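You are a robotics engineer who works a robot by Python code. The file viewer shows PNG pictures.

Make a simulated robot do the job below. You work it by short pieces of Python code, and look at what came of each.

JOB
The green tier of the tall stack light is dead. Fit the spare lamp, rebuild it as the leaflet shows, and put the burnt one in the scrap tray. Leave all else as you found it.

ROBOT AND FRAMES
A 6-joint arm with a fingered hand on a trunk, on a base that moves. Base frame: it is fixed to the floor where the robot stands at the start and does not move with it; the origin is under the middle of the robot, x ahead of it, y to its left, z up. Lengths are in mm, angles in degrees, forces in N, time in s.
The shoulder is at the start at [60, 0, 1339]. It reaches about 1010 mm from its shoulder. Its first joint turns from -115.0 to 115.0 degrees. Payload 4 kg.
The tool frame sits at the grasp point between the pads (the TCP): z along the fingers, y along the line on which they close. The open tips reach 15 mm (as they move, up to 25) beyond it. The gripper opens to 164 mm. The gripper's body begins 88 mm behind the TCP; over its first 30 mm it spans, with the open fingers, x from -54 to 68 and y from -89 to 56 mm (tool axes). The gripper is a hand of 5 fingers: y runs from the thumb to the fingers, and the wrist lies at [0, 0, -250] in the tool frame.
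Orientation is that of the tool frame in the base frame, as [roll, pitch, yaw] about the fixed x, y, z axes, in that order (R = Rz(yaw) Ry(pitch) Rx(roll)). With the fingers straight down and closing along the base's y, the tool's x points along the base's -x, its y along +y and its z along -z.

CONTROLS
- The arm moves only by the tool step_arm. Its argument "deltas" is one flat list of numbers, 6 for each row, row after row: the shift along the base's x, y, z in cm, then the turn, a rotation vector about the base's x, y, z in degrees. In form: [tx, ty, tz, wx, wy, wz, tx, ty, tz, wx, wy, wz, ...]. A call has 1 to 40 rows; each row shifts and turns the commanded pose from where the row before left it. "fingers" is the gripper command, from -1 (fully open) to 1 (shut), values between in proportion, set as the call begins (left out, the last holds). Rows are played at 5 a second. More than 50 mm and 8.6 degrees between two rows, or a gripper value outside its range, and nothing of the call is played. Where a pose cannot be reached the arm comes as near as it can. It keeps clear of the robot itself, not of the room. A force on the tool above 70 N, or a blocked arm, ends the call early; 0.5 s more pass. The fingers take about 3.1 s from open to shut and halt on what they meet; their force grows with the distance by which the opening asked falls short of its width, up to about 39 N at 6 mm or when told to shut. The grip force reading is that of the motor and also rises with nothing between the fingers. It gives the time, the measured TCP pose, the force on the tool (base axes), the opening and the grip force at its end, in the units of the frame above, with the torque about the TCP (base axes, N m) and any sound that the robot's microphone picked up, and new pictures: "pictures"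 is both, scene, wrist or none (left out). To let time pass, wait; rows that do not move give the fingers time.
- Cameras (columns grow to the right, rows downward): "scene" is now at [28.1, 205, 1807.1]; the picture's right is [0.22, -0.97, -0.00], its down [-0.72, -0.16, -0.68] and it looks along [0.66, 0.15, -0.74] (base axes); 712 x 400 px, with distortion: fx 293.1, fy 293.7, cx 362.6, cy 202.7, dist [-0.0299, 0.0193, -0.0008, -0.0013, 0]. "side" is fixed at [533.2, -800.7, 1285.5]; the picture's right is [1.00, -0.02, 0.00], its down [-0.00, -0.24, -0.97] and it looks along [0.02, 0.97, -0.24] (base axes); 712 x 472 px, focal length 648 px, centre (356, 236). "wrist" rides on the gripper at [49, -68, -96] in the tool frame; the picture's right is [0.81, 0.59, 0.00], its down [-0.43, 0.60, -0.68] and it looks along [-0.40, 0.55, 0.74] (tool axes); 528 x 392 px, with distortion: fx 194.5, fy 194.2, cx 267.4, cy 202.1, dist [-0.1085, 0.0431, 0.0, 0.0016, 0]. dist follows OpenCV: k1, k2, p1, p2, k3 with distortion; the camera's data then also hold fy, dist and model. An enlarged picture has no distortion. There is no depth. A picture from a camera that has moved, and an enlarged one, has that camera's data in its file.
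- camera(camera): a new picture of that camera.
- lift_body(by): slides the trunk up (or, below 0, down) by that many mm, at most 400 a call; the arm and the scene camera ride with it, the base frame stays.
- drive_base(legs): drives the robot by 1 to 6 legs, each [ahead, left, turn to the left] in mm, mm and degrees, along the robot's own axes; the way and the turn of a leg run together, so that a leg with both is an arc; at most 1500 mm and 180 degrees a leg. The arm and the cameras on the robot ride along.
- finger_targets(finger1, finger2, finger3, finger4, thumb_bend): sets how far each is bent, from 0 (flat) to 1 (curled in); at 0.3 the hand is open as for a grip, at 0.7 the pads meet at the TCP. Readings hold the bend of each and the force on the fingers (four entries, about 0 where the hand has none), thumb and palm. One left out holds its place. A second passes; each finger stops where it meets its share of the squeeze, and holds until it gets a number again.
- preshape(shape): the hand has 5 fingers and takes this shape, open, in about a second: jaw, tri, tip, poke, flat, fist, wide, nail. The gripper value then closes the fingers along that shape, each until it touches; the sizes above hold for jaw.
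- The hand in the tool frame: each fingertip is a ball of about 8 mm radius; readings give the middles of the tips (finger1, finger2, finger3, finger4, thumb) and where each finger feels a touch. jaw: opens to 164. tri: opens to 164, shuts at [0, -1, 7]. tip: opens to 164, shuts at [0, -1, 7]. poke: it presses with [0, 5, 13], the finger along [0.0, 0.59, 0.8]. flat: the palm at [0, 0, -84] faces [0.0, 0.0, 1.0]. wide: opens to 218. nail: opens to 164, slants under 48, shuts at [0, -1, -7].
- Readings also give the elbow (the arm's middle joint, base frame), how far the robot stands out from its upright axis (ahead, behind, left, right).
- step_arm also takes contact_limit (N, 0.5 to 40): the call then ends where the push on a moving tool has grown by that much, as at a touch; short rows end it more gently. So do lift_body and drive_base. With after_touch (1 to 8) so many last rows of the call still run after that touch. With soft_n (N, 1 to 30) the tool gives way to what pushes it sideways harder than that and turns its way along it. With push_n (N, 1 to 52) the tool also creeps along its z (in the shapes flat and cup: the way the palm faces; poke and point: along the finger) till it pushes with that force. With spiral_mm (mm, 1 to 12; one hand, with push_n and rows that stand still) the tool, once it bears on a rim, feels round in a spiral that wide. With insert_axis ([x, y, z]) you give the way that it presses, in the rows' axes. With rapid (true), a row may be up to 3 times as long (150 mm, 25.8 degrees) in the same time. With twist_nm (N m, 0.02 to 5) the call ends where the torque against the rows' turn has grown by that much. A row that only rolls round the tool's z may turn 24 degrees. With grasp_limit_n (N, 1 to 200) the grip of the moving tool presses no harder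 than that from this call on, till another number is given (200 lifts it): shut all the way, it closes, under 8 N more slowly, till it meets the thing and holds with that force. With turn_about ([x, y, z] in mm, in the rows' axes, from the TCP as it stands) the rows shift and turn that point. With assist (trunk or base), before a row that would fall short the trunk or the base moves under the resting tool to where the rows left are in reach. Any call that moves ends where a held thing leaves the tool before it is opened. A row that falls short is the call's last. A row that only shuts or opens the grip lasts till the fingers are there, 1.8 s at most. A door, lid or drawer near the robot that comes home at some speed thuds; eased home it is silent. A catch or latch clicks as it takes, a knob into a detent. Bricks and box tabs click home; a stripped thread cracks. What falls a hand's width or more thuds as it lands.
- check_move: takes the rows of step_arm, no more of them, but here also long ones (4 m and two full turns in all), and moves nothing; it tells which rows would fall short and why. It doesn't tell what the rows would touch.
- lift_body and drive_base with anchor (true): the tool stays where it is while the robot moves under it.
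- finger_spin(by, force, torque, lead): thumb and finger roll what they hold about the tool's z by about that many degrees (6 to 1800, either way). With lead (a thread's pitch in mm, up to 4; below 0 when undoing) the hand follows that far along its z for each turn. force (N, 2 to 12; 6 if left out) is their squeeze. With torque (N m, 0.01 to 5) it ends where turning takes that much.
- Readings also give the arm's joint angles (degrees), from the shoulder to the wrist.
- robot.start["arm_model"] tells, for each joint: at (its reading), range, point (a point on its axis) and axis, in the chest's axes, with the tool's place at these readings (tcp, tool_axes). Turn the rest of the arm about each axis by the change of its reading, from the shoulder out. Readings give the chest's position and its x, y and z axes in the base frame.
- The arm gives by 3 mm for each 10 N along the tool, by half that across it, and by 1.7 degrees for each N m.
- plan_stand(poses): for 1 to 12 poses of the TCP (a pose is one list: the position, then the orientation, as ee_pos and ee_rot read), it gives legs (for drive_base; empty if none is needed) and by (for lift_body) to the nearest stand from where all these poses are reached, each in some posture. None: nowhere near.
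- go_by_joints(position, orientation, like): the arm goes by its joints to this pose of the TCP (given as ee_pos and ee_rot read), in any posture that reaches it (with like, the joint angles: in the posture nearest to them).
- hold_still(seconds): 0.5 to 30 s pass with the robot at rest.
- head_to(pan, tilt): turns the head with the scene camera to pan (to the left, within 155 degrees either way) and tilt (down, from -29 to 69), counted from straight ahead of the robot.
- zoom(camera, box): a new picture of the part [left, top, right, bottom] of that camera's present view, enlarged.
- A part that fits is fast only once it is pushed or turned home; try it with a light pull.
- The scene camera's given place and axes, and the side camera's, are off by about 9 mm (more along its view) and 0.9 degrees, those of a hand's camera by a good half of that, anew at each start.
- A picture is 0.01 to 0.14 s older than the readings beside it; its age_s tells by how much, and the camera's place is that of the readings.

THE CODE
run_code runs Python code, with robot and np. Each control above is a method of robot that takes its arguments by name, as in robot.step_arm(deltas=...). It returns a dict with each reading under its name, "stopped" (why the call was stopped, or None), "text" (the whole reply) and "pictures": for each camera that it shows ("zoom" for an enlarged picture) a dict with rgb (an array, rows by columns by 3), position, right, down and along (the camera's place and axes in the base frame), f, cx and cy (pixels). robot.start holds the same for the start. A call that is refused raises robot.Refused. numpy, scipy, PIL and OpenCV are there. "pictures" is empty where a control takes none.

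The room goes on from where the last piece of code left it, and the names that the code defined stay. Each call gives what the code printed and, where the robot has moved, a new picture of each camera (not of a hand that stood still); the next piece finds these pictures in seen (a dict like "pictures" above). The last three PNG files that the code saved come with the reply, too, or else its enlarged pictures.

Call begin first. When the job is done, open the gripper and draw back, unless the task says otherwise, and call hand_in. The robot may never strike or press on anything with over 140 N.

Request:
begin()

```text
The code runs in /workdir/runs/start0.
time: 0.0
ee_pos: [373.4, -322.5, 1157.6]
ee_rot: [-179.9, 0.0, 180.0]
wrist_force: [0.2, 0.4, 0.5]
torque: [0.0, -0.03, -0.03]
gripper_width: 164.1
finger_force: 0.0
shape: jaw
bend: [0.3, 0.3, 0.3, 0.3, 0.3]
finger forces: [0.0, 0.1, 0.0, 0.0, 0.1, 0.1]
fingertips: [[84.9, -27.7, 8.2], [52.8, 73.1, 6.9], [-53.5, 72.7, 7.0], [-85.0, -27.7, 6.7], [-0.8, -89.7, 7.0]]
joint angles: [45.7, 16.0, 0.0, 119.0, 0.0, 45.0, -135.7]
elbow: [154.8, -97.9, 1667.5]
trunk travel left (down, up): [-867.0, 123.0]
robot x, y, heading: [-0.3, -2.0, 0.2]
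stands out: [470.0, 308.0, 308.0, 420.0]
chest position: [1.6, -0.0, 1338.8]
chest axes: [[1.0, 0.0, -0.0007], [0.0, 1.0, 0.0002], [0.0007, -0.0002, 1.0]]
head pan, tilt: [12.9, 47.5]
at 0 s; pictures: scene, wrist, side
```

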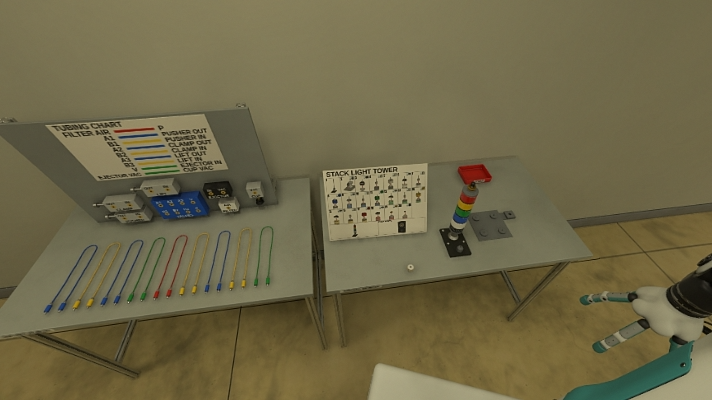

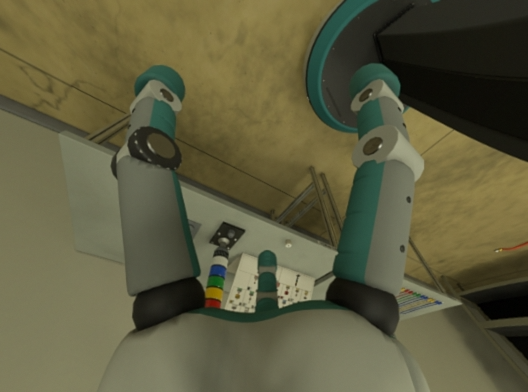

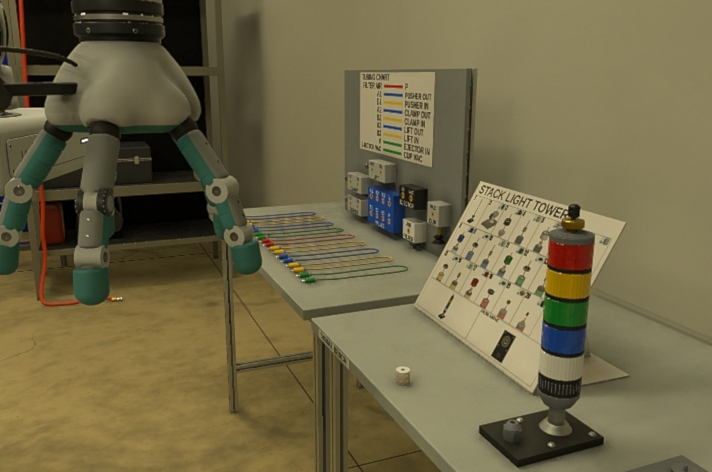

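```python
print(robot.start.keys())
print(robot.start['arm_model'])
from PIL import Image
def save(p,name):
    Image.fromarray(p['rgb']).save(name)
r=robot.zoom(camera='scene',box=[315,155,435,245]); save(r['pictures']['zoom'],'z1.png'); print(r['text'], r['pictures']['zoom']['rgb'].shape)
r=robot.zoom(camera='scene',box=[400,150,530,280]); save(r['pictures']['zoom'],'z2.png')
r=robot.zoom(camera='side',box=[460,190,680,472]); save(r['pictures']['zoom'],'z3.png')
```

```text
dict_keys(['stopped', 'text', 'time', 'ee_pos', 'ee_rot', 'wrist_force', 'torque', 'gripper_width', 'finger_force', 'shape', 'bend', 'finger forces', 'fingertips', 'joint angles', 'elbow', 'trunk travel left (down, up)', 'robot x, y, heading', 'stands out', 'chest position', 'chest axes', 'head pan, tilt', 'pictures', 'arm_model'])
{'at': [45.73, 16.04, 0.0, 118.98, -0.01, 44.98, -135.73], 'range': [[-112.0, 112.0], [-18.0, 155.0], [0.0, 0.0], [2.0, 147.0], [-164.0, 164.0], [-81.0, 81.0], [-172.0, 172.0]], 'point': [[59.1, 0.3, -99.6], [59.0, 0.3, 0.4], [79.3, -20.6, 102.1], [152.9, -96.2, 328.7], [236.0, -181.4, 264.9], [371.8, -320.6, 70.6], [371.9, -320.6, 0.6]], 'axis': [[0.0007, -0.0002, -1.0], [0.7161, 0.698, 0.0004], [0.0, 0.0, 0.0], [0.7161, 0.698, 0.0004], [0.494, -0.5064, -0.7068], [0.716, 0.6981, 0.0003], [0.0007, -0.0003, -1.0]], 'slides': [False, False, False, False, False, False, False], 'tcp': [372.0, -320.7, -179.4], 'tool_axes': [[-1.0, -0.0001, -0.0007], [-0.0001, 1.0, -0.0003], [0.0007, -0.0003, -1.0]]}
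4.41 times; it has an f, cx and cy of its own (398, 712, 3)
at 0 s; pictures: z1.png, z2.png, z3.png
```

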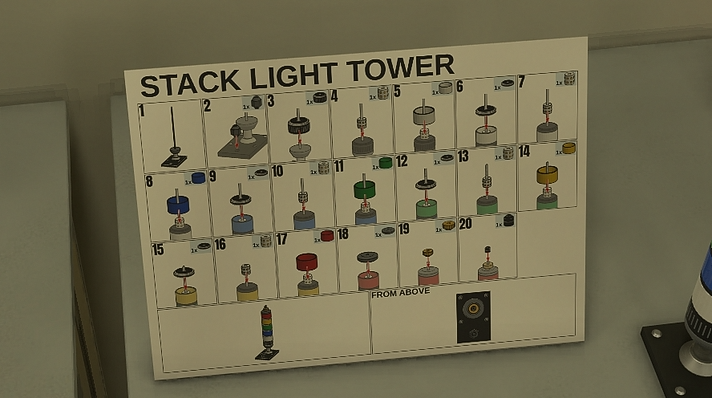

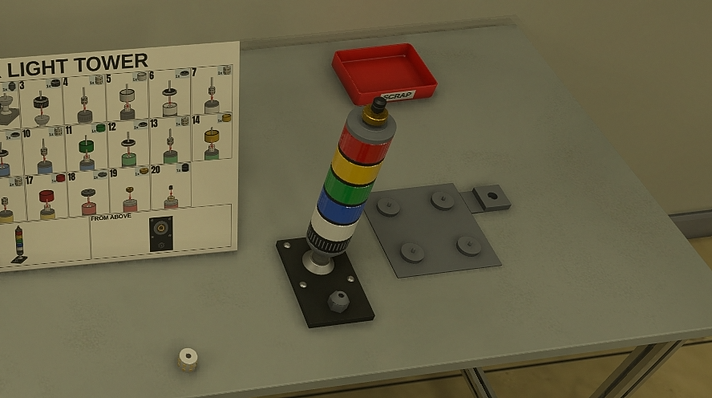

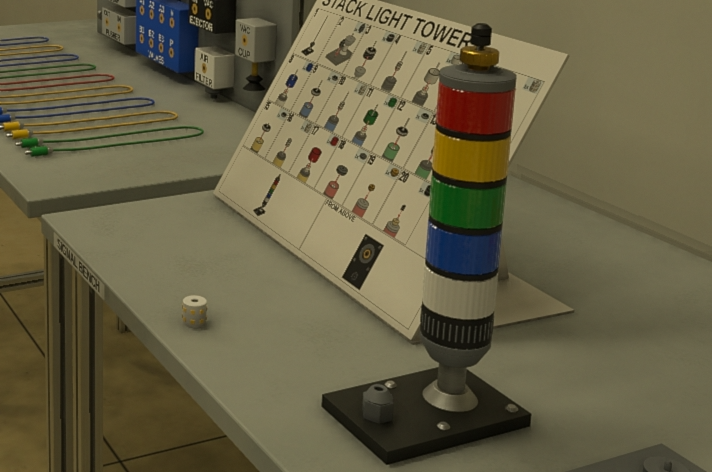

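```python
r=robot.zoom(camera='scene',box=[320,172,378,208]); save(r['pictures']['zoom'],'z1.png'); print(r['text'], r['pictures']['zoom']['rgb'].shape)
r=robot.zoom(camera='scene',box=[372,168,430,204]); save(r['pictures']['zoom'],'z2.png')
r=robot.zoom(camera='scene',box=[325,200,430,244]); save(r['pictures']['zoom'],'z3.png')
```

```text
11.07 times; it has an f, cx and cy of its own (398, 712, 3)
at 0 s; pictures: z1.png, z2.png, z3.png
```

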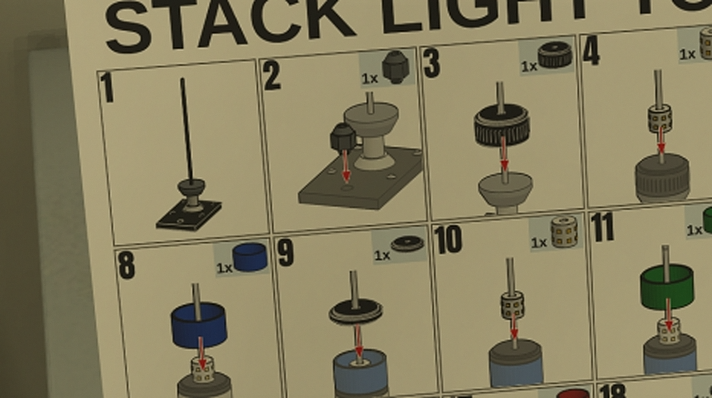

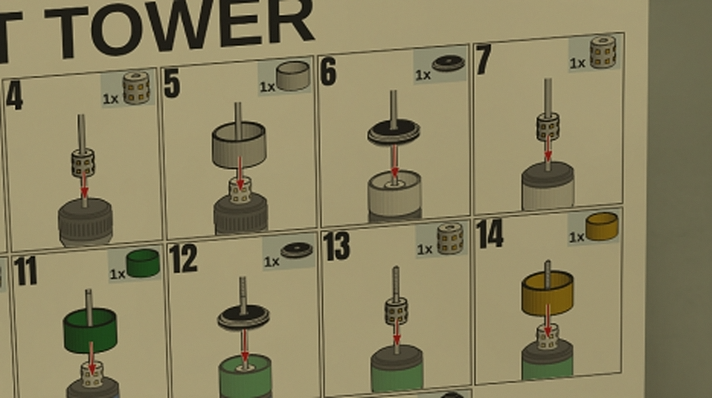

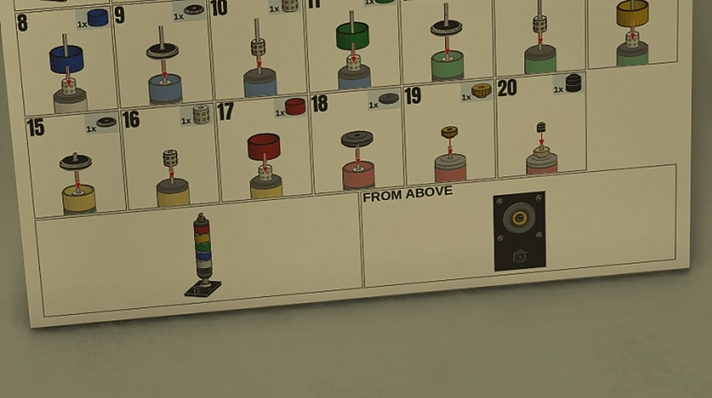

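```python
r=robot.zoom(camera='side',box=[535,195,615,265]); save(r['pictures']['zoom'],'z1.png'); print(r['text'], r['pictures']['zoom']['rgb'].shape)
r=robot.zoom(camera='scene',box=[462,203,522,245]); save(r['pictures']['zoom'],'z2.png')
r=robot.zoom(camera='side',box=[375,355,435,395]); save(r['pictures']['zoom'],'z3.png')
print({k:v for k,v in r['pictures']['zoom'].items() if k!='rgb'})
for c,p in robot.start['pictures'].items(): print(c,{k:v for k,v in p.items() if k!='rgb'})
```

```text
6.74 times; it has an f, cx and cy of its own (472, 712, 3)
{'position': array([ 533.2, -800.7, 1285.5]), 'right': array([ 0.9998, -0.0203,  0.    ]), 'down': array([-0.0049, -0.2423, -0.9702]), 'along': array([ 0.0196,  0.97  , -0.2424]), 'f': 7651.2, 'cx': -222.2, 'cy': -1404.2, 'age_s': 0.018}
scene {'position': array([  28.1,  205. , 1807.1]), 'right': array([ 2.236e-01, -9.747e-01, -4.000e-04]), 'down': array([-0.7189, -0.1646, -0.6754]), 'along': array([ 0.6582,  0.1513, -0.7375]), 'f': 293.1, 'cx': 362.6, 'cy': 202.7, 'fy': 293.7, 'dist': array([-0.0299,  0.0193, -0.0008, -0.0013,  0.    ]), 'model': 'radial', 'age_s': 0.046}
wrist {'position': array([ 323.2, -388.6, 1254.6]), 'right': array([-0.8089,  0.588 ,  0.0017]), 'down': array([0.4329, 0.5935, 0.6785]), 'along': array([ 0.3979,  0.5495, -0.7346]), 'f': 194.5, 'cx': 267.4, 'cy': 202.1, 'fy': 194.2, 'dist': array([-0.1085,  0.0431,  0.    ,  0.0016,  0.    ]), 'model': 'radial', 'age_s': 0.043}
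side {'position': array([ 533.2, -800.7, 1285.5]), 'right': array([ 0.9998, -0.0203,  0.    ]), 'down': array([-0.0049, -0.2423, -0.9702]), 'along': array([ 0.0196,  0.97  , -0.2424]), 'f': 648.4, 'cx': 356.0, 'cy': 236.0, 'age_s': 0.018}
at 0 s; pictures: z1.png, z2.png, z3.png
```

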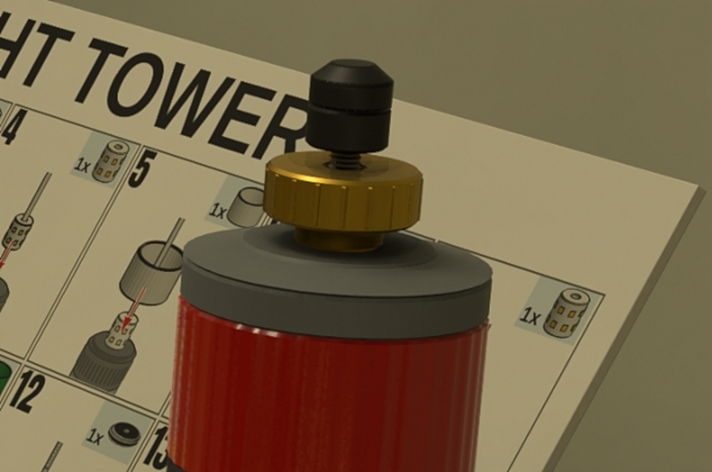

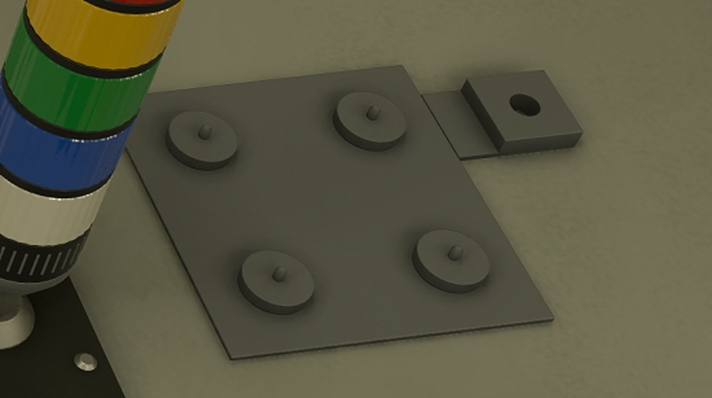

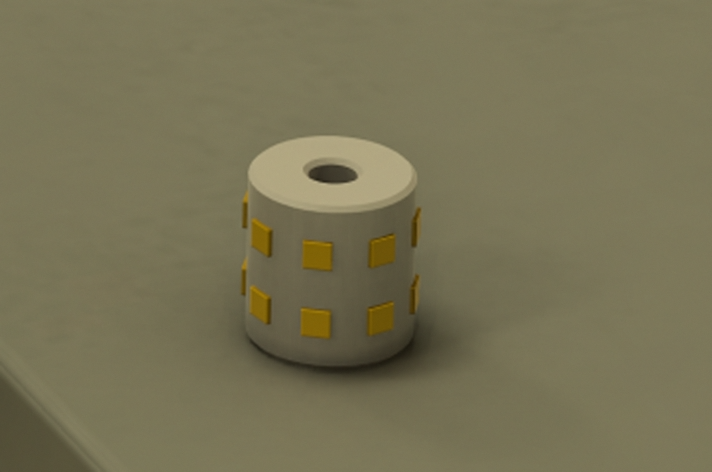

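```python
r=robot.zoom(camera='scene',box=[368,202,416,226]); save(r['pictures']['zoom'],'z1.png')
r=robot.zoom(camera='scene',box=[450,174,490,204]); save(r['pictures']['zoom'],'z2.png')
r=robot.zoom(camera='scene',box=[326,204,374,228]); save(r['pictures']['zoom'],'z3.png')
```

```text
at 0 s; pictures: z1.png, z2.png, z3.png
```

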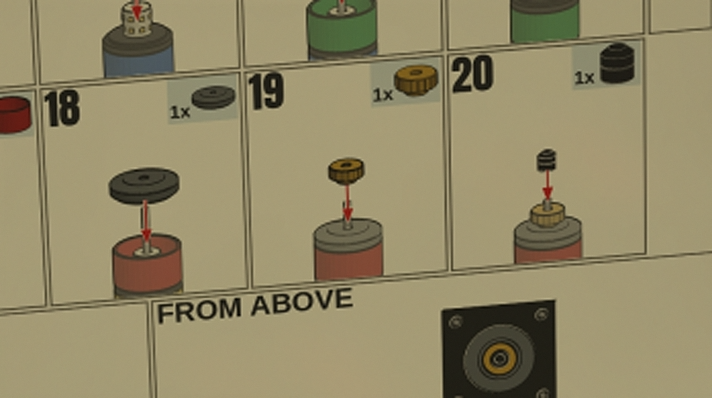

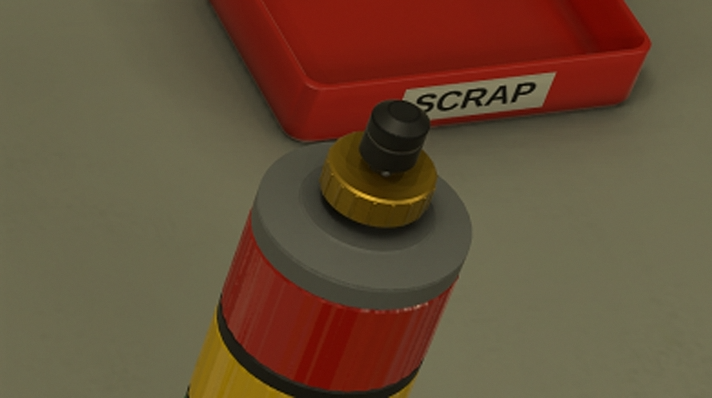

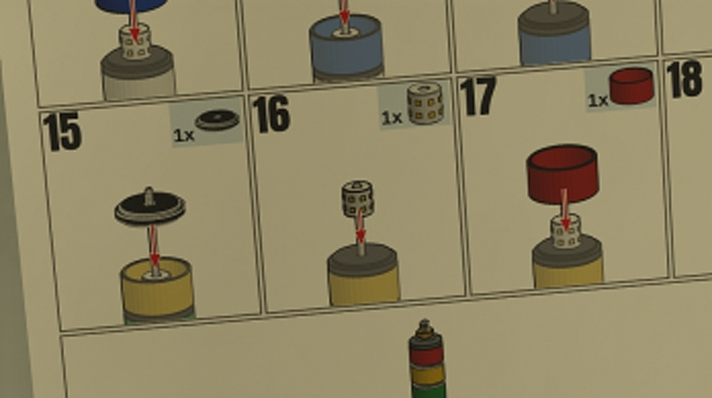

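```python
import cv2
from scipy.spatial.transform import Rotation as Rot
np.set_printoptions(precision=2,suppress=True,linewidth=160)
def ray(p,u,v):
    fx=p['f']; fy=p.get('fy',fx)
    if 'dist' in p and p['dist'] is not None and np.any(p['dist']):
        K=np.array([[fx,0,p['cx']],[0,fy,p['cy']],[0,0,1.]])
        x,y=cv2.undistortPointsIter(np.array([[[u,v]]],float),K,np.array(p['dist'],float),None,None,(3,100,1e-9))[0,0]
    else:
        x=(u-p['cx'])/fx; y=(v-p['cy'])/fy
    d=np.array(p['along'])+x*np.array(p['right'])+y*np.array(p['down'])
    return np.array(p['position'],float),d/np.linalg.norm(d)
def proj(p,X):
    X=np.array(X,float)-p['position']
    z=X@p['along']; x=X@p['right']/z; y=X@p['down']/z
    fx=p['f']; fy=p.get('fy',fx)
    if 'dist' in p and p['dist'] is not None:
        k1,k2,p1,p2,k3=p['dist']; r2=x*x+y*y; s=1+k1*r2+k2*r2*r2+k3*r2**3
        x,y=x*s+2*p1*x*y+p2*(r2+2*x*x), y*s+p1*(r2+2*y*y)+2*p2*x*y
    return np.stack([fx*x+p['cx'],fy*y+p['cy']],-1)
def tri(*rays):
    A=np.zeros((3,3));b=np.zeros(3)
    for o,d in rays:
        M=np.eye(3)-np.outer(d,d);A+=M;b+=M@o
    X=np.linalg.solve(A,b)
    return X,[round(float(np.linalg.norm(np.cross(X-o,d))),1) for o,d in rays]
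def onz(p,u,v,z):
    o,d=ray(p,u,v); return o+d*(z-o[2])/d[2]
def Z(cam,box,name=None):
    p=robot.zoom(camera=cam,box=[float(b) for b in box])['pictures']['zoom']
    if name: save(p,name)
    return p
a=Z('side',[535,195,615,265]); b=Z('scene',[450,174,490,204])
print('tip',tri(ray(a,351,63),ray(b,401,111)))
a=Z('side',[375,355,435,395]); b=Z('scene',[400,150,530,280]); 
print('lamp',tri(ray(a,332,171),ray(b,188,356)))
a=Z('side',[460,190,680,472])
print('plate corner FL',tri(ray(a,322,395),ray(b,309,322)))
print('plate corner FR',tri(ray(a,388,452),ray(b,374,315)))
print('gland',tri(ray(a,380,389),ray(b,342,295)))
print('rest corner',tri(ray(a,662,444),ray(b,365,192)))
```

```text
tip (array([ 821.77,   -2.46, 1122.28]), [4.8, 4.8])
lamp (array([626.24, 155.83, 823.92]), [2.1, 2.1])
plate corner FL (array([719.56,   6.76, 809.55]), [1.4, 1.4])
plate corner FR (array([751.62, -76.44, 808.99]), [2.8, 2.8])
gland (array([755.88, -29.31, 834.41]), [3.1, 3.1])
rest corner (array([966.55, -68.44, 808.59]), [1.5, 1.5])
at 0 s; pictures: 016_zoom.png, 017_zoom.png, 018_zoom.png
```

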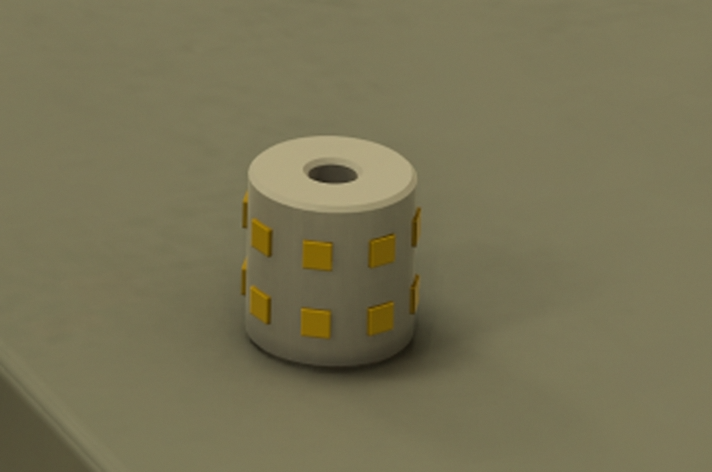

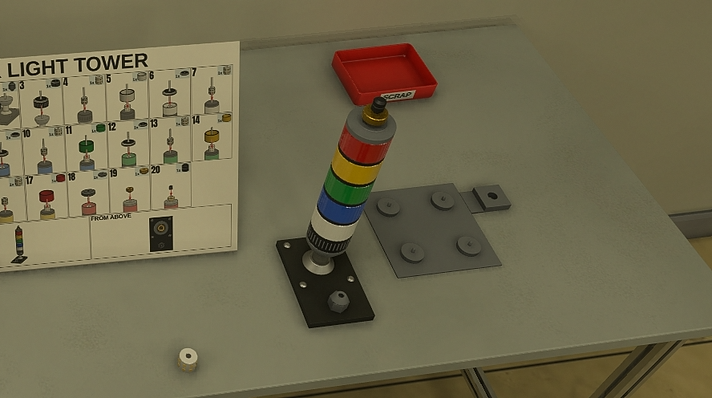

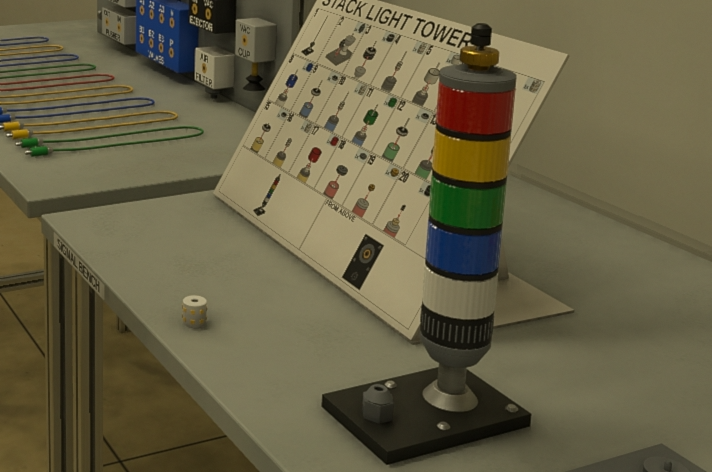

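```python
s=robot.start['pictures']['scene']
for n,(u,v) in dict(FL=(326,292),FR=(593,255),BR=(520,156),leafBL=(330,241),leafBR=(427,232)).items(): print(n,onz(s,u,v,800))
b=Z('scene',[400,150,530,280])
for n,(u,v) in dict(p1=(389,206),p2=(443,200),p3=(412,252),p4=(469,245),blk=(492,196),tray=(386,75)).items(): print(n,onz(b,u,v,810))
for pos in [(822,-2,1120),(822,-2,1000),(626,156,815),(950,-100,830),(1150,-100,850),(900,-250,820)]:
    r=robot.plan_stand(poses=[list(pos)+[180,0,180]]); print(pos,r['text'])
```

```text
FL [466.66 443.07 800.  ]
FR [ 855.23 -563.36  800.  ]
BR [1459.14 -356.17  800.  ]
leafBL [686.17 495.65 800.  ]
leafBR [823.04 105.03 800.  ]
p1 [ 943.42 -101.37  810.  ]
p2 [ 972.79 -178.67  810.  ]
p3 [ 864.94 -129.79  810.  ]
p4 [ 895.34 -208.13  810.  ]
blk [ 996.81 -249.31  810.  ]
tray [1234.92 -105.87  810.  ]
(822, -2, 1120) legs: [[150.0, 0.0, 0.0]]
by: 0.0
(822, -2, 1000) legs: [[225.0, 0.0, 0.0]]
by: 0.0
(626, 156, 815) legs: [[75.0, 0.0, 0.0]]
by: 0.0
(950, -100, 830) legs: [[375.0, 0.0, 0.0]]
by: 0.0
(1150, -100, 850) legs: [[525.0, -75.0, 0.0]]
by: 0.0
(900, -250, 820) legs: [[300.0, -150.0, 0.0]]
by: 0.0
at 0 s; pictures: scene, wrist, side, 019_zoom.png
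```

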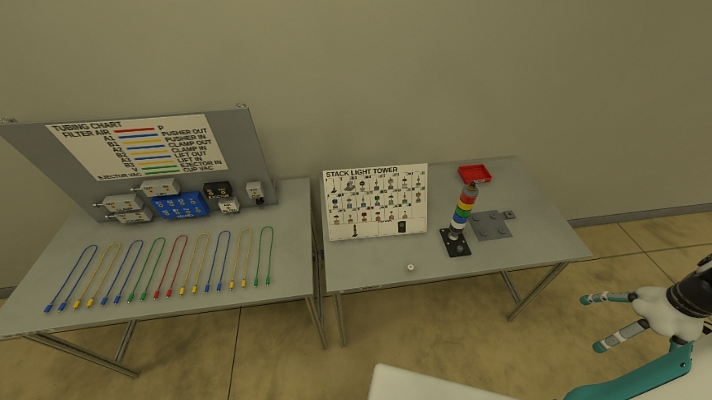

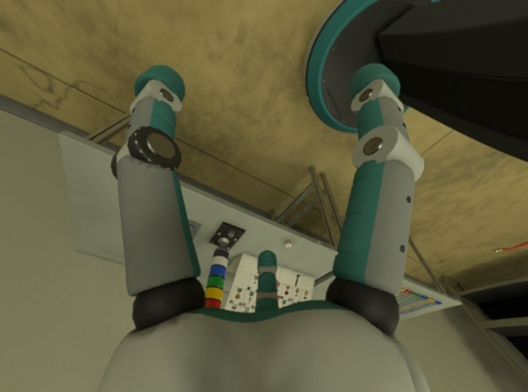

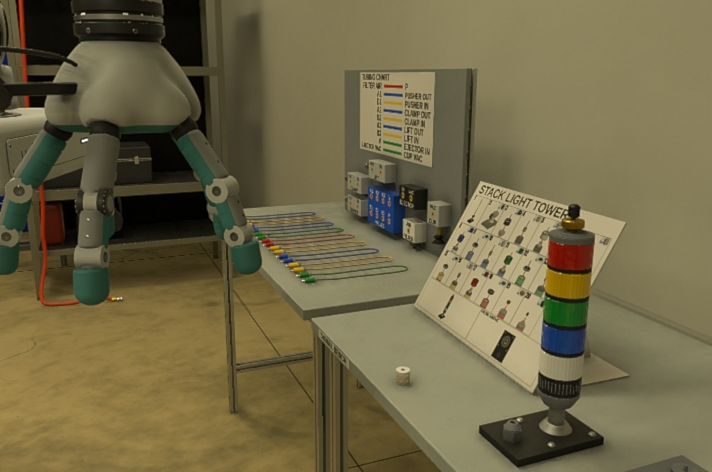

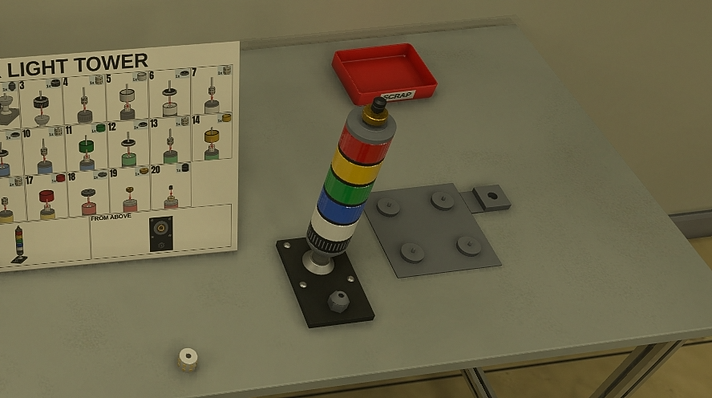

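```python
import time
last=robot.start
def Rm(rpy): return Rot.from_euler('xyz',rpy,degrees=True)
def brief(r):
    return f"t={r['time']:.1f} pos={np.array(r['ee_pos'])} rot={np.array(r['ee_rot'])} F={np.array(r['wrist_force'])} T={np.array(r['torque'])} w={r['gripper_width']} ff={r['finger_force']} fF={r['finger forces']} stop={r['stopped']}"
r=robot.step_arm(deltas=[3,1.5,0,0,0,0]*4); print(r['text'])
ims=[]
for sh in ['tri','tip','nail']:
    r=robot.preshape(shape=sh); print(sh,r['bend'],r['fingertips'])
    for g in [0.3,0.7]:
        r=robot.step_arm(deltas=[0]*6*8,fingers=g); print(g,r['gripper_width'],r['bend'],r['fingertips'])
    ims.append(Z('side',[150,20,450,340])['rgb'])
Image.fromarray(np.hstack([im[:,130:580] for im in ims])).save('z1.png')
```

```text
time: 1.9
ee_pos: [492.3, -263.4, 1159.0]
ee_rot: [-179.9, -0.1, 180.0]
wrist_force: [0.7, -0.3, 0.6]
torque: [-0.01, -0.04, 0.0]
gripper_width: 164.1
finger_force: 0.1
shape: jaw
bend: [0.3, 0.3, 0.3, 0.3, 0.3]
finger forces: [0.0, 0.0, 0.0, 0.1, 0.0, 0.0]
fingertips: [[84.9, -27.7, 8.2], [52.8, 73.1, 6.9], [-53.5, 72.7, 7.0], [-85.0, -27.7, 6.7], [-0.8, -89.7, 7.0]]
joint angles: [31.4, 23.4, 0.0, 107.9, 0.0, 48.8, -121.4]
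elbow: [210.1, -90.5, 1648.3]
joints allow a turn about the tool's z of: [290.0, -50.0]
trunk travel left (down, up): [-867.0, 123.0]
robot x, y, heading: [-0.3, -2.0, 0.2]
stands out: [589.0, 308.0, 308.0, 362.0]
chest position: [2.1, 0.2, 1338.8]
chest axes: [[1.0, 0.0, -0.0011], [0.0, 1.0, 0.0001], [0.0011, -0.0001, 1.0]]
head pan, tilt: [12.9, 47.5]
tri [0.0, 0.3, 0.3, 0.0, 0.26] [[112.0, -35.2, -9.5], [52.8, 73.1, 6.9], [-53.5, 72.7, 7.0], [-112.1, -36.0, -10.3], [-0.8, -89.7, 7.0]]
0.3 56.2 [0.0, 0.56, 0.56, 0.0, 0.56] [[111.1, -36.0, -9.3], [21.4, 29.4, 6.5], [-21.3, 29.4, 6.6], [-111.6, -35.8, -8.9], [0.2, -36.0, 7.4]]
0.7 25.0 [0.0, 0.64, 0.64, 0.09, 0.64] [[111.1, -36.0, -9.3], [11.6, 16.4, 6.2], [-12.1, 14.9, 6.6], [-108.0, -34.6, -5.4], [-0.1, -20.0, 6.3]]
tip [0.0, 0.31, 0.31, 0.04, 0.32] [[111.1, -36.0, -9.3], [52.3, 71.7, 6.9], [-51.9, 71.2, 8.2], [-110.9, -35.2, -8.0], [-0.5, -88.3, 7.1]]
0.3 57.1 [0.0, 0.56, 0.56, 0.04, 0.56] [[111.1, -36.0, -9.3], [22.4, 29.3, 7.1], [-22.2, 30.9, 7.0], [-110.1, -36.5, -8.0], [-0.2, -37.4, 6.9]]
0.7 24.2 [0.0, 0.64, 0.64, 0.0, 0.64] [[112.8, -37.3, -11.1], [12.7, 15.7, 5.5], [-12.0, 16.1, 7.4], [-113.4, -36.3, -10.3], [-0.2, -20.5, 7.2]]
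nail [0.0, 0.31, 0.31, 0.0, 0.32] [[112.8, -37.3, -11.1], [51.3, 71.9, 7.5], [-51.7, 71.3, 6.9], [-113.4, -36.3, -10.3], [0.1, -88.7, 6.6]]
0.3 55.8 [0.0, 0.58, 0.58, 0.0, 0.5] [[113.4, -36.3, -11.0], [22.2, 30.4, -2.6], [-22.2, 30.2, -1.7], [-113.2, -37.1, -11.1], [-0.2, -35.0, -2.3]]
0.7 24.6 [0.0, 0.7, 0.7, 0.0, 0.58] [[111.7, -35.7, -10.2], [11.8, 16.1, -7.2], [-12.1, 16.4, -7.4], [-109.4, -35.9, -7.5], [0.5, -20.2, -6.8]]
at 24 s; pictures: scene, wrist, side, z1.png
```

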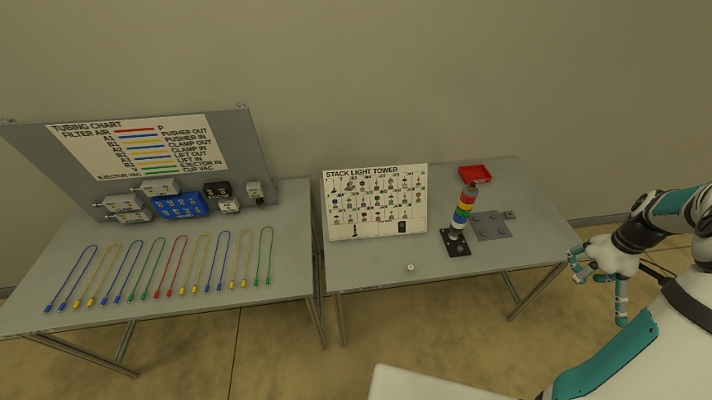

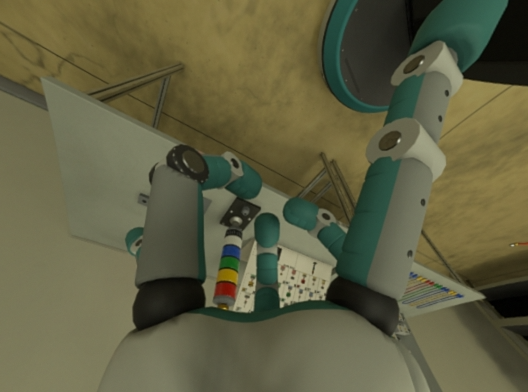

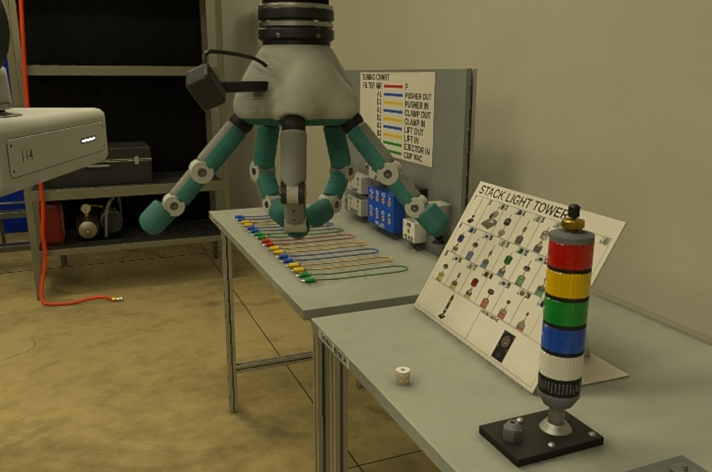

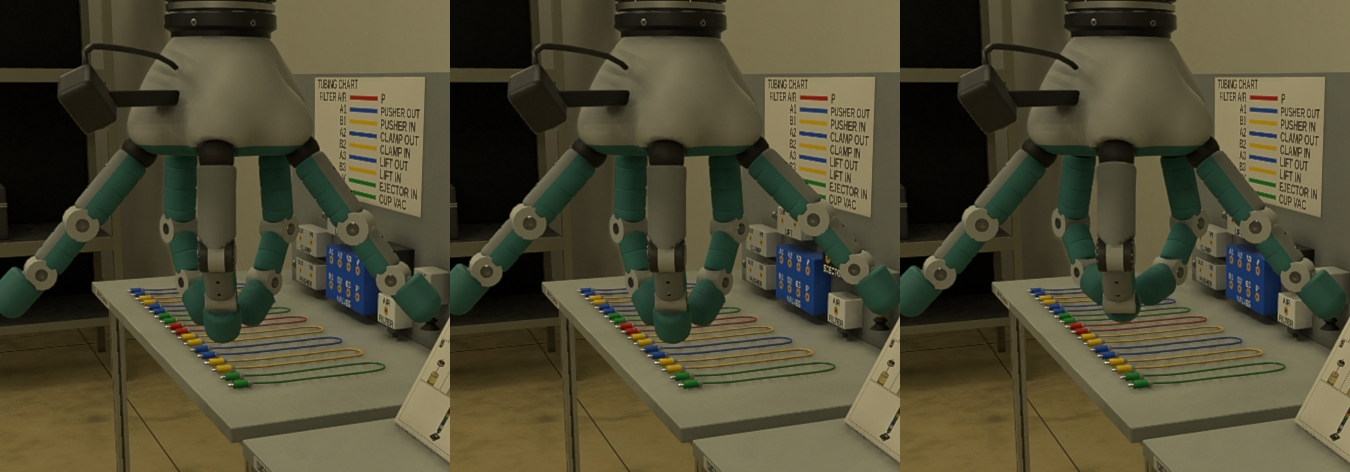

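```python
r=robot.preshape(shape='jaw'); print(r['fingertips'])
ims=[]
for b in [0,0.1,0.2,0.3,0.4,0.5,0.55,0.6,0.65,0.7,0.8,0.9,1.0]:
    r=robot.finger_targets(finger1=b,finger2=0,finger3=0,finger4=0,thumb_bend=0)
    r=robot.hold_still(seconds=0.8)
    t=np.array(r['fingertips']); print(b,r['bend'],t[0],'r=',round(t[0,0]*0.951-t[0,1]*0.309,1),r['finger forces'],r['gripper_width'])
    if b in (0.5,0.8,1.0): ims.append(Z('side',[150,20,450,340])['rgb'])
Image.fromarray(np.hstack([im[:,130:580] for im in ims])).save('z1.png')
print(r['text'])
```

```text
[[87.3, -27.9, 6.2], [51.5, 70.9, 6.9], [-51.7, 70.9, 6.4], [-87.6, -28.5, 6.0], [-0.4, -87.6, 6.5]]
0 [0.02, 0.05, 0.02, 0.04, 0.0] [110.8 -35.7 -11.6] r= 116.4 [0.1, 0.0, 0.1, 0.0, 0.0, 0.1] 123.5
0.1 [0.1, 0.05, 0.02, 0.04, 0.0] [108.9 -34.5  -8.8] r= 114.2 [0.0, 0.0, 0.0, 0.0, 0.1, 0.1] 121.8
0.2 [0.2, 0.05, 0.02, 0.04, 0.0] [ 98.2 -32.4   0.4] r= 103.4 [0.1, 0.1, 0.0, 0.0, 0.0, 0.0] 116.8
0.3 [0.3, 0.05, 0.02, 0.04, 0.0] [ 86.4 -27.7   6.3] r= 90.7 [0.1, 0.0, 0.0, 0.0, 0.0, 0.0] 111.5
0.4 [0.4, 0.05, 0.02, 0.04, 0.0] [ 66.2 -20.9   6.2] r= 69.4 [0.0, 0.0, 0.0, 0.0, 0.0, 0.1] 104.4
0.5 [0.5, 0.05, 0.02, 0.04, 0.0] [ 46.9 -15.9   7.1] r= 49.5 [0.0, 0.0, 0.0, 0.1, 0.0, 0.1] 100.1
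0.55 [0.55, 0.05, 0.02, 0.04, 0.0] [ 37.7 -11.8   6.5] r= 39.5 [0.1, 0.1, 0.0, 0.1, 0.1, 0.0] 99.3
0.6 [0.6, 0.05, 0.02, 0.04, 0.0] [27.  -9.5  6.9] r= 28.6 [0.1, 0.0, 0.1, 0.0, 0.1, 0.1] 100.3
0.65 [0.65, 0.05, 0.02, 0.04, 0.0] [18.6 -5.4  7.5] r= 19.4 [0.1, 0.0, 0.0, 0.1, 0.0, 0.0] 100.9
0.7 [0.7, 0.05, 0.02, 0.04, 0.0] [ 8.1 -2.2  6.7] r= 8.4 [0.1, 0.0, 0.1, 0.1, 0.1, 0.0] 103.4
0.8 [0.8, 0.05, 0.02, 0.04, 0.0] [-7.9  2.2 -8.7] r= -8.2 [0.1, 0.1, 0.0, 0.0, 0.0, 0.1] 106.5
0.9 [0.9, 0.05, 0.02, 0.04, 0.0] [-17.    6.3 -27. ] r= -18.1 [0.1, 0.0, 0.1, 0.0, 0.1, 0.0] 111.2
1.0 [1.0, 0.05, 0.02, 0.04, 0.0] [-20.3   7.2 -46.3] r= -21.5 [0.0, 0.1, 0.0, 0.0, 0.0, 0.1] 115.9
time: 48.3
ee_pos: [492.4, -263.5, 1158.9]
ee_rot: [-179.9, -0.1, 180.0]
wrist_force: [-0.6, -0.1, 0.1]
mean force: [-0.32, 0.02, 0.08]
torque: [0.03, -0.01, 0.0]
gripper_width: 115.9
finger_force: 0.0
shape: fingers
bend: [1.0, 0.05, 0.02, 0.04, 0.0]
finger forces: [0.0, 0.1, 0.0, 0.0, 0.0, 0.1]
fingertips: [[-20.3, 7.2, -46.3], [67.7, 94.5, -10.6], [-69.7, 95.1, -10.6], [-110.6, -36.4, -9.4], [-0.7, -118.9, -13.2]]
joint angles: [31.4, 23.4, 0.0, 107.9, 0.0, 48.8, -121.4]
elbow: [210.1, -90.5, 1648.3]
trunk travel left (down, up): [-867.0, 123.0]
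robot x, y, heading: [-0.3, -2.0, 0.2]
stands out: [617.0, 308.0, 308.0, 393.0]
chest position: [1.8, -0.8, 1339.1]
chest axes: [[1.0, 0.0, -0.0012], [0.0, 1.0, 0.0001], [0.0012, -0.0001, 1.0]]
head pan, tilt: [12.9, 47.5]
at 48 s; pictures: scene, wrist, side, z1.png
```

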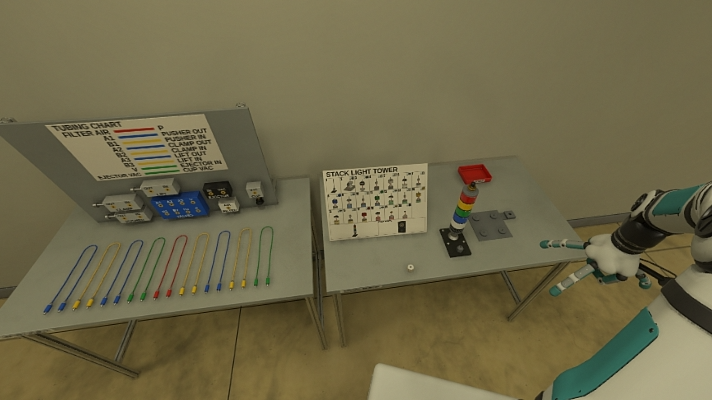

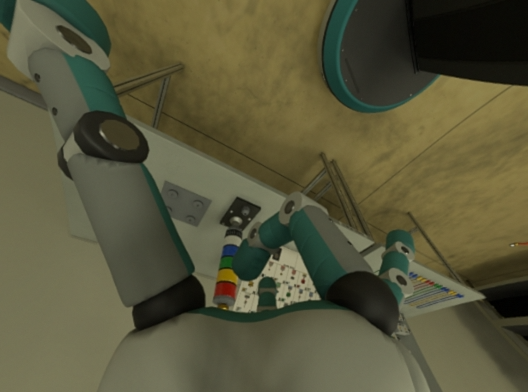

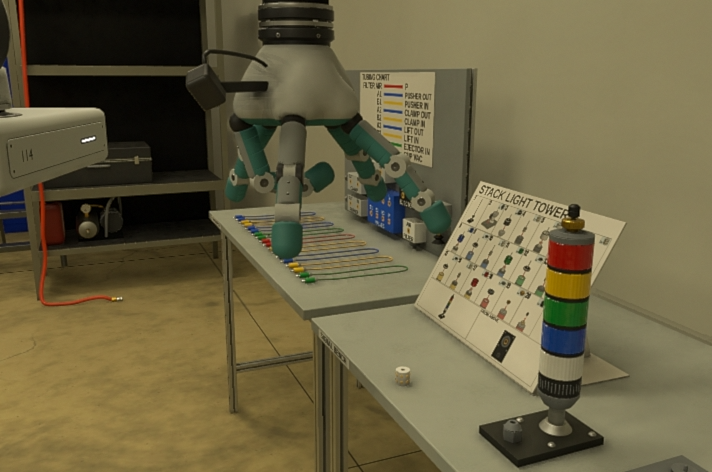

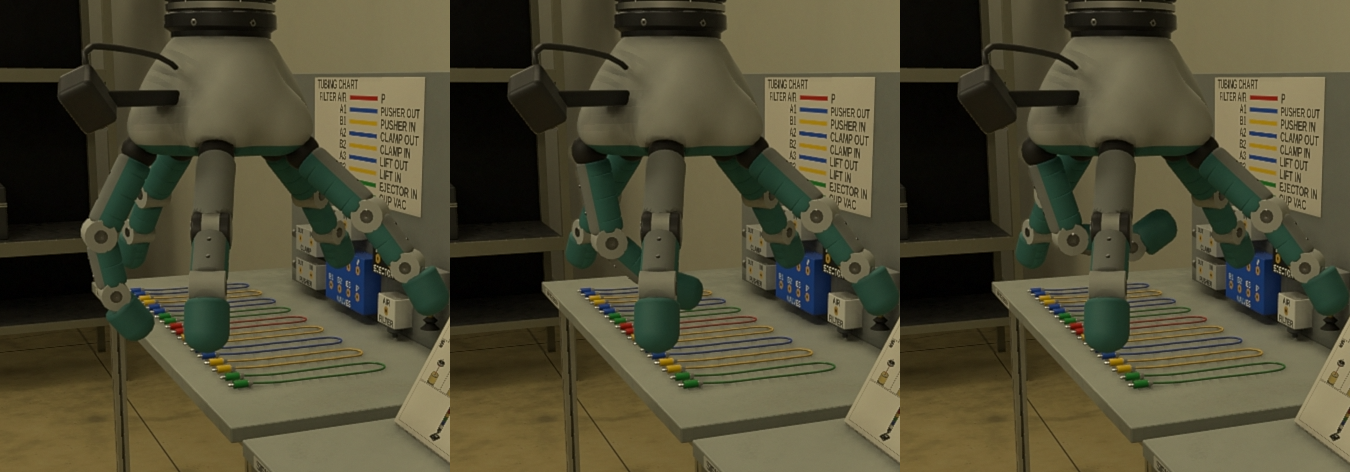

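```python
r=robot.preshape(shape='jaw')
r=robot.head_to(pan=-45,tilt=55); save(r['pictures']['scene'],'z1.png'); print({k:v for k,v in r['pictures']['scene'].items() if k!='rgb'})
r=robot.head_to(pan=-100,tilt=45); save(r['pictures']['scene'],'z2.png')
r=robot.head_to(pan=0,tilt=55)
```

```text
{'position': array([  -1.1,  128.6, 1796.2]), 'right': array([-0.71, -0.71,  0.  ]), 'down': array([-0.58,  0.58, -0.57]), 'along': array([ 0.4 , -0.41, -0.82]), 'f': 293.1, 'cx': 362.6, 'cy': 202.7, 'fy': 293.7, 'dist': array([-0.03,  0.02, -0.  , -0.  ,  0.  ]), 'model': 'radial', 'age_s': 0.02}
at 55 s; pictures: scene, wrist, side, z1.png, z2.png
```

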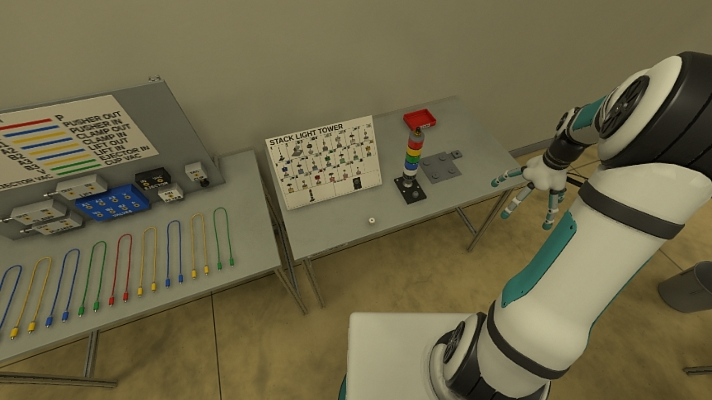

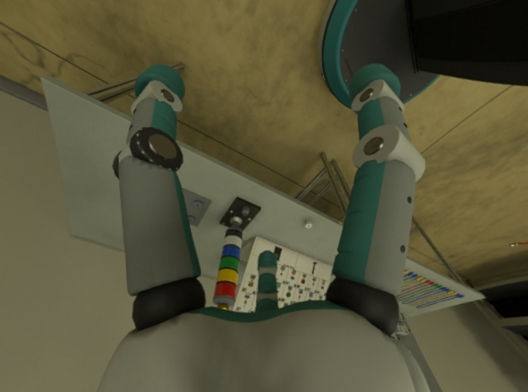

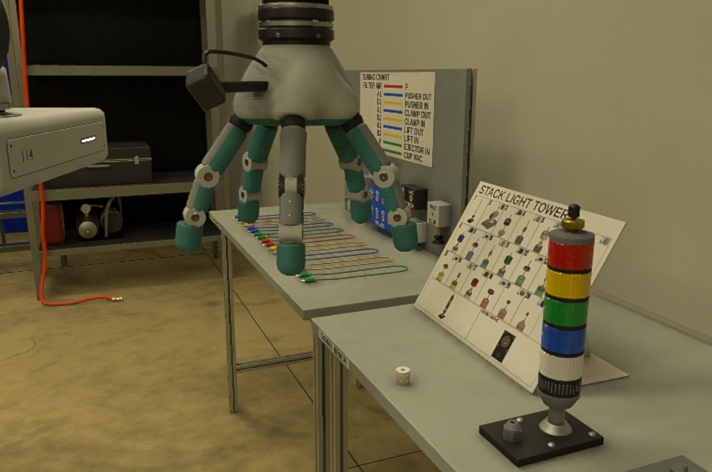

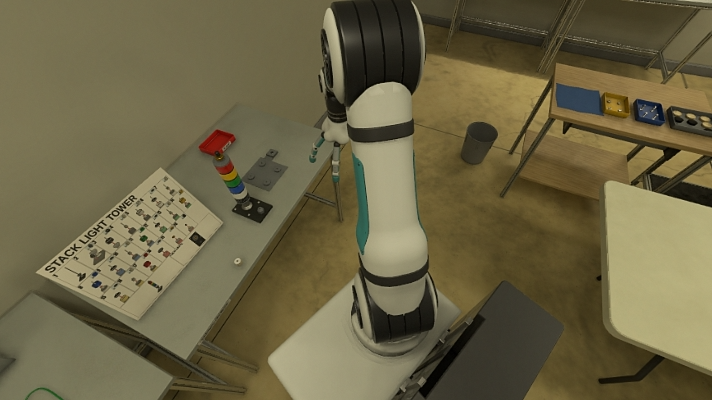

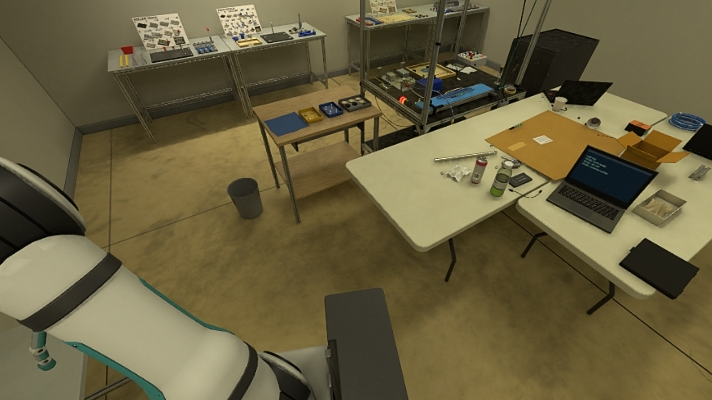

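```python
np.set_printoptions(precision=2,suppress=True,linewidth=160)
r=robot.drive_base(legs=[[345,-294,0],[0,0,21]]); print(r['text'])
r=robot.head_to(pan=-10,tilt=58)
print({k:v for k,v in r['pictures']['scene'].items() if k!='rgb'})
```

```text
time: 58.7
ee_pos: [898.4, -360.0, 1157.8]
ee_rot: [180.0, -0.1, -158.8]
wrist_force: [0.0, 0.1, 0.2]
torque: [0.01, 0.02, -0.01]
gripper_width: 163.4
finger_force: 0.1
shape: jaw
bend: [0.3, 0.3, 0.3, 0.3, 0.3]
finger forces: [0.1, 0.0, 0.0, 0.0, 0.1, 0.0]
fingertips: [[85.7, -28.5, 6.5], [53.2, 73.1, 5.9], [-53.4, 72.1, 6.4], [-85.2, -28.6, 7.1], [0.5, -90.5, 6.7]]
joint angles: [31.3, 23.4, 0.0, 107.9, -0.1, 48.7, -121.3]
elbow: [573.3, -304.8, 1647.6]
trunk travel left (down, up): [-867.0, 123.0]
robot x, y, heading: [344.2, -294.4, 21.3]
stands out: [589.0, 324.0, 308.0, 362.0]
chest position: [345.0, -293.3, 1339.4]
chest axes: [[0.9322, 0.362, -0.0012], [-0.362, 0.9322, 0.0002], [0.0012, 0.0003, 1.0]]
head pan, tilt: [0.1, 54.9]
{'position': array([ 298.2, -127.2, 1791.8]), 'right': array([ 0.19, -0.98,  0.  ]), 'down': array([-0.83, -0.16, -0.53]), 'along': array([ 0.52,  0.1 , -0.85]), 'f': 293.1, 'cx': 362.6, 'cy': 202.7, 'fy': 293.7, 'dist': array([-0.03,  0.02, -0.  , -0.  ,  0.  ]), 'model': 'radial', 'age_s': 0.03}
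at 60 s; pictures: scene, wrist, side
```

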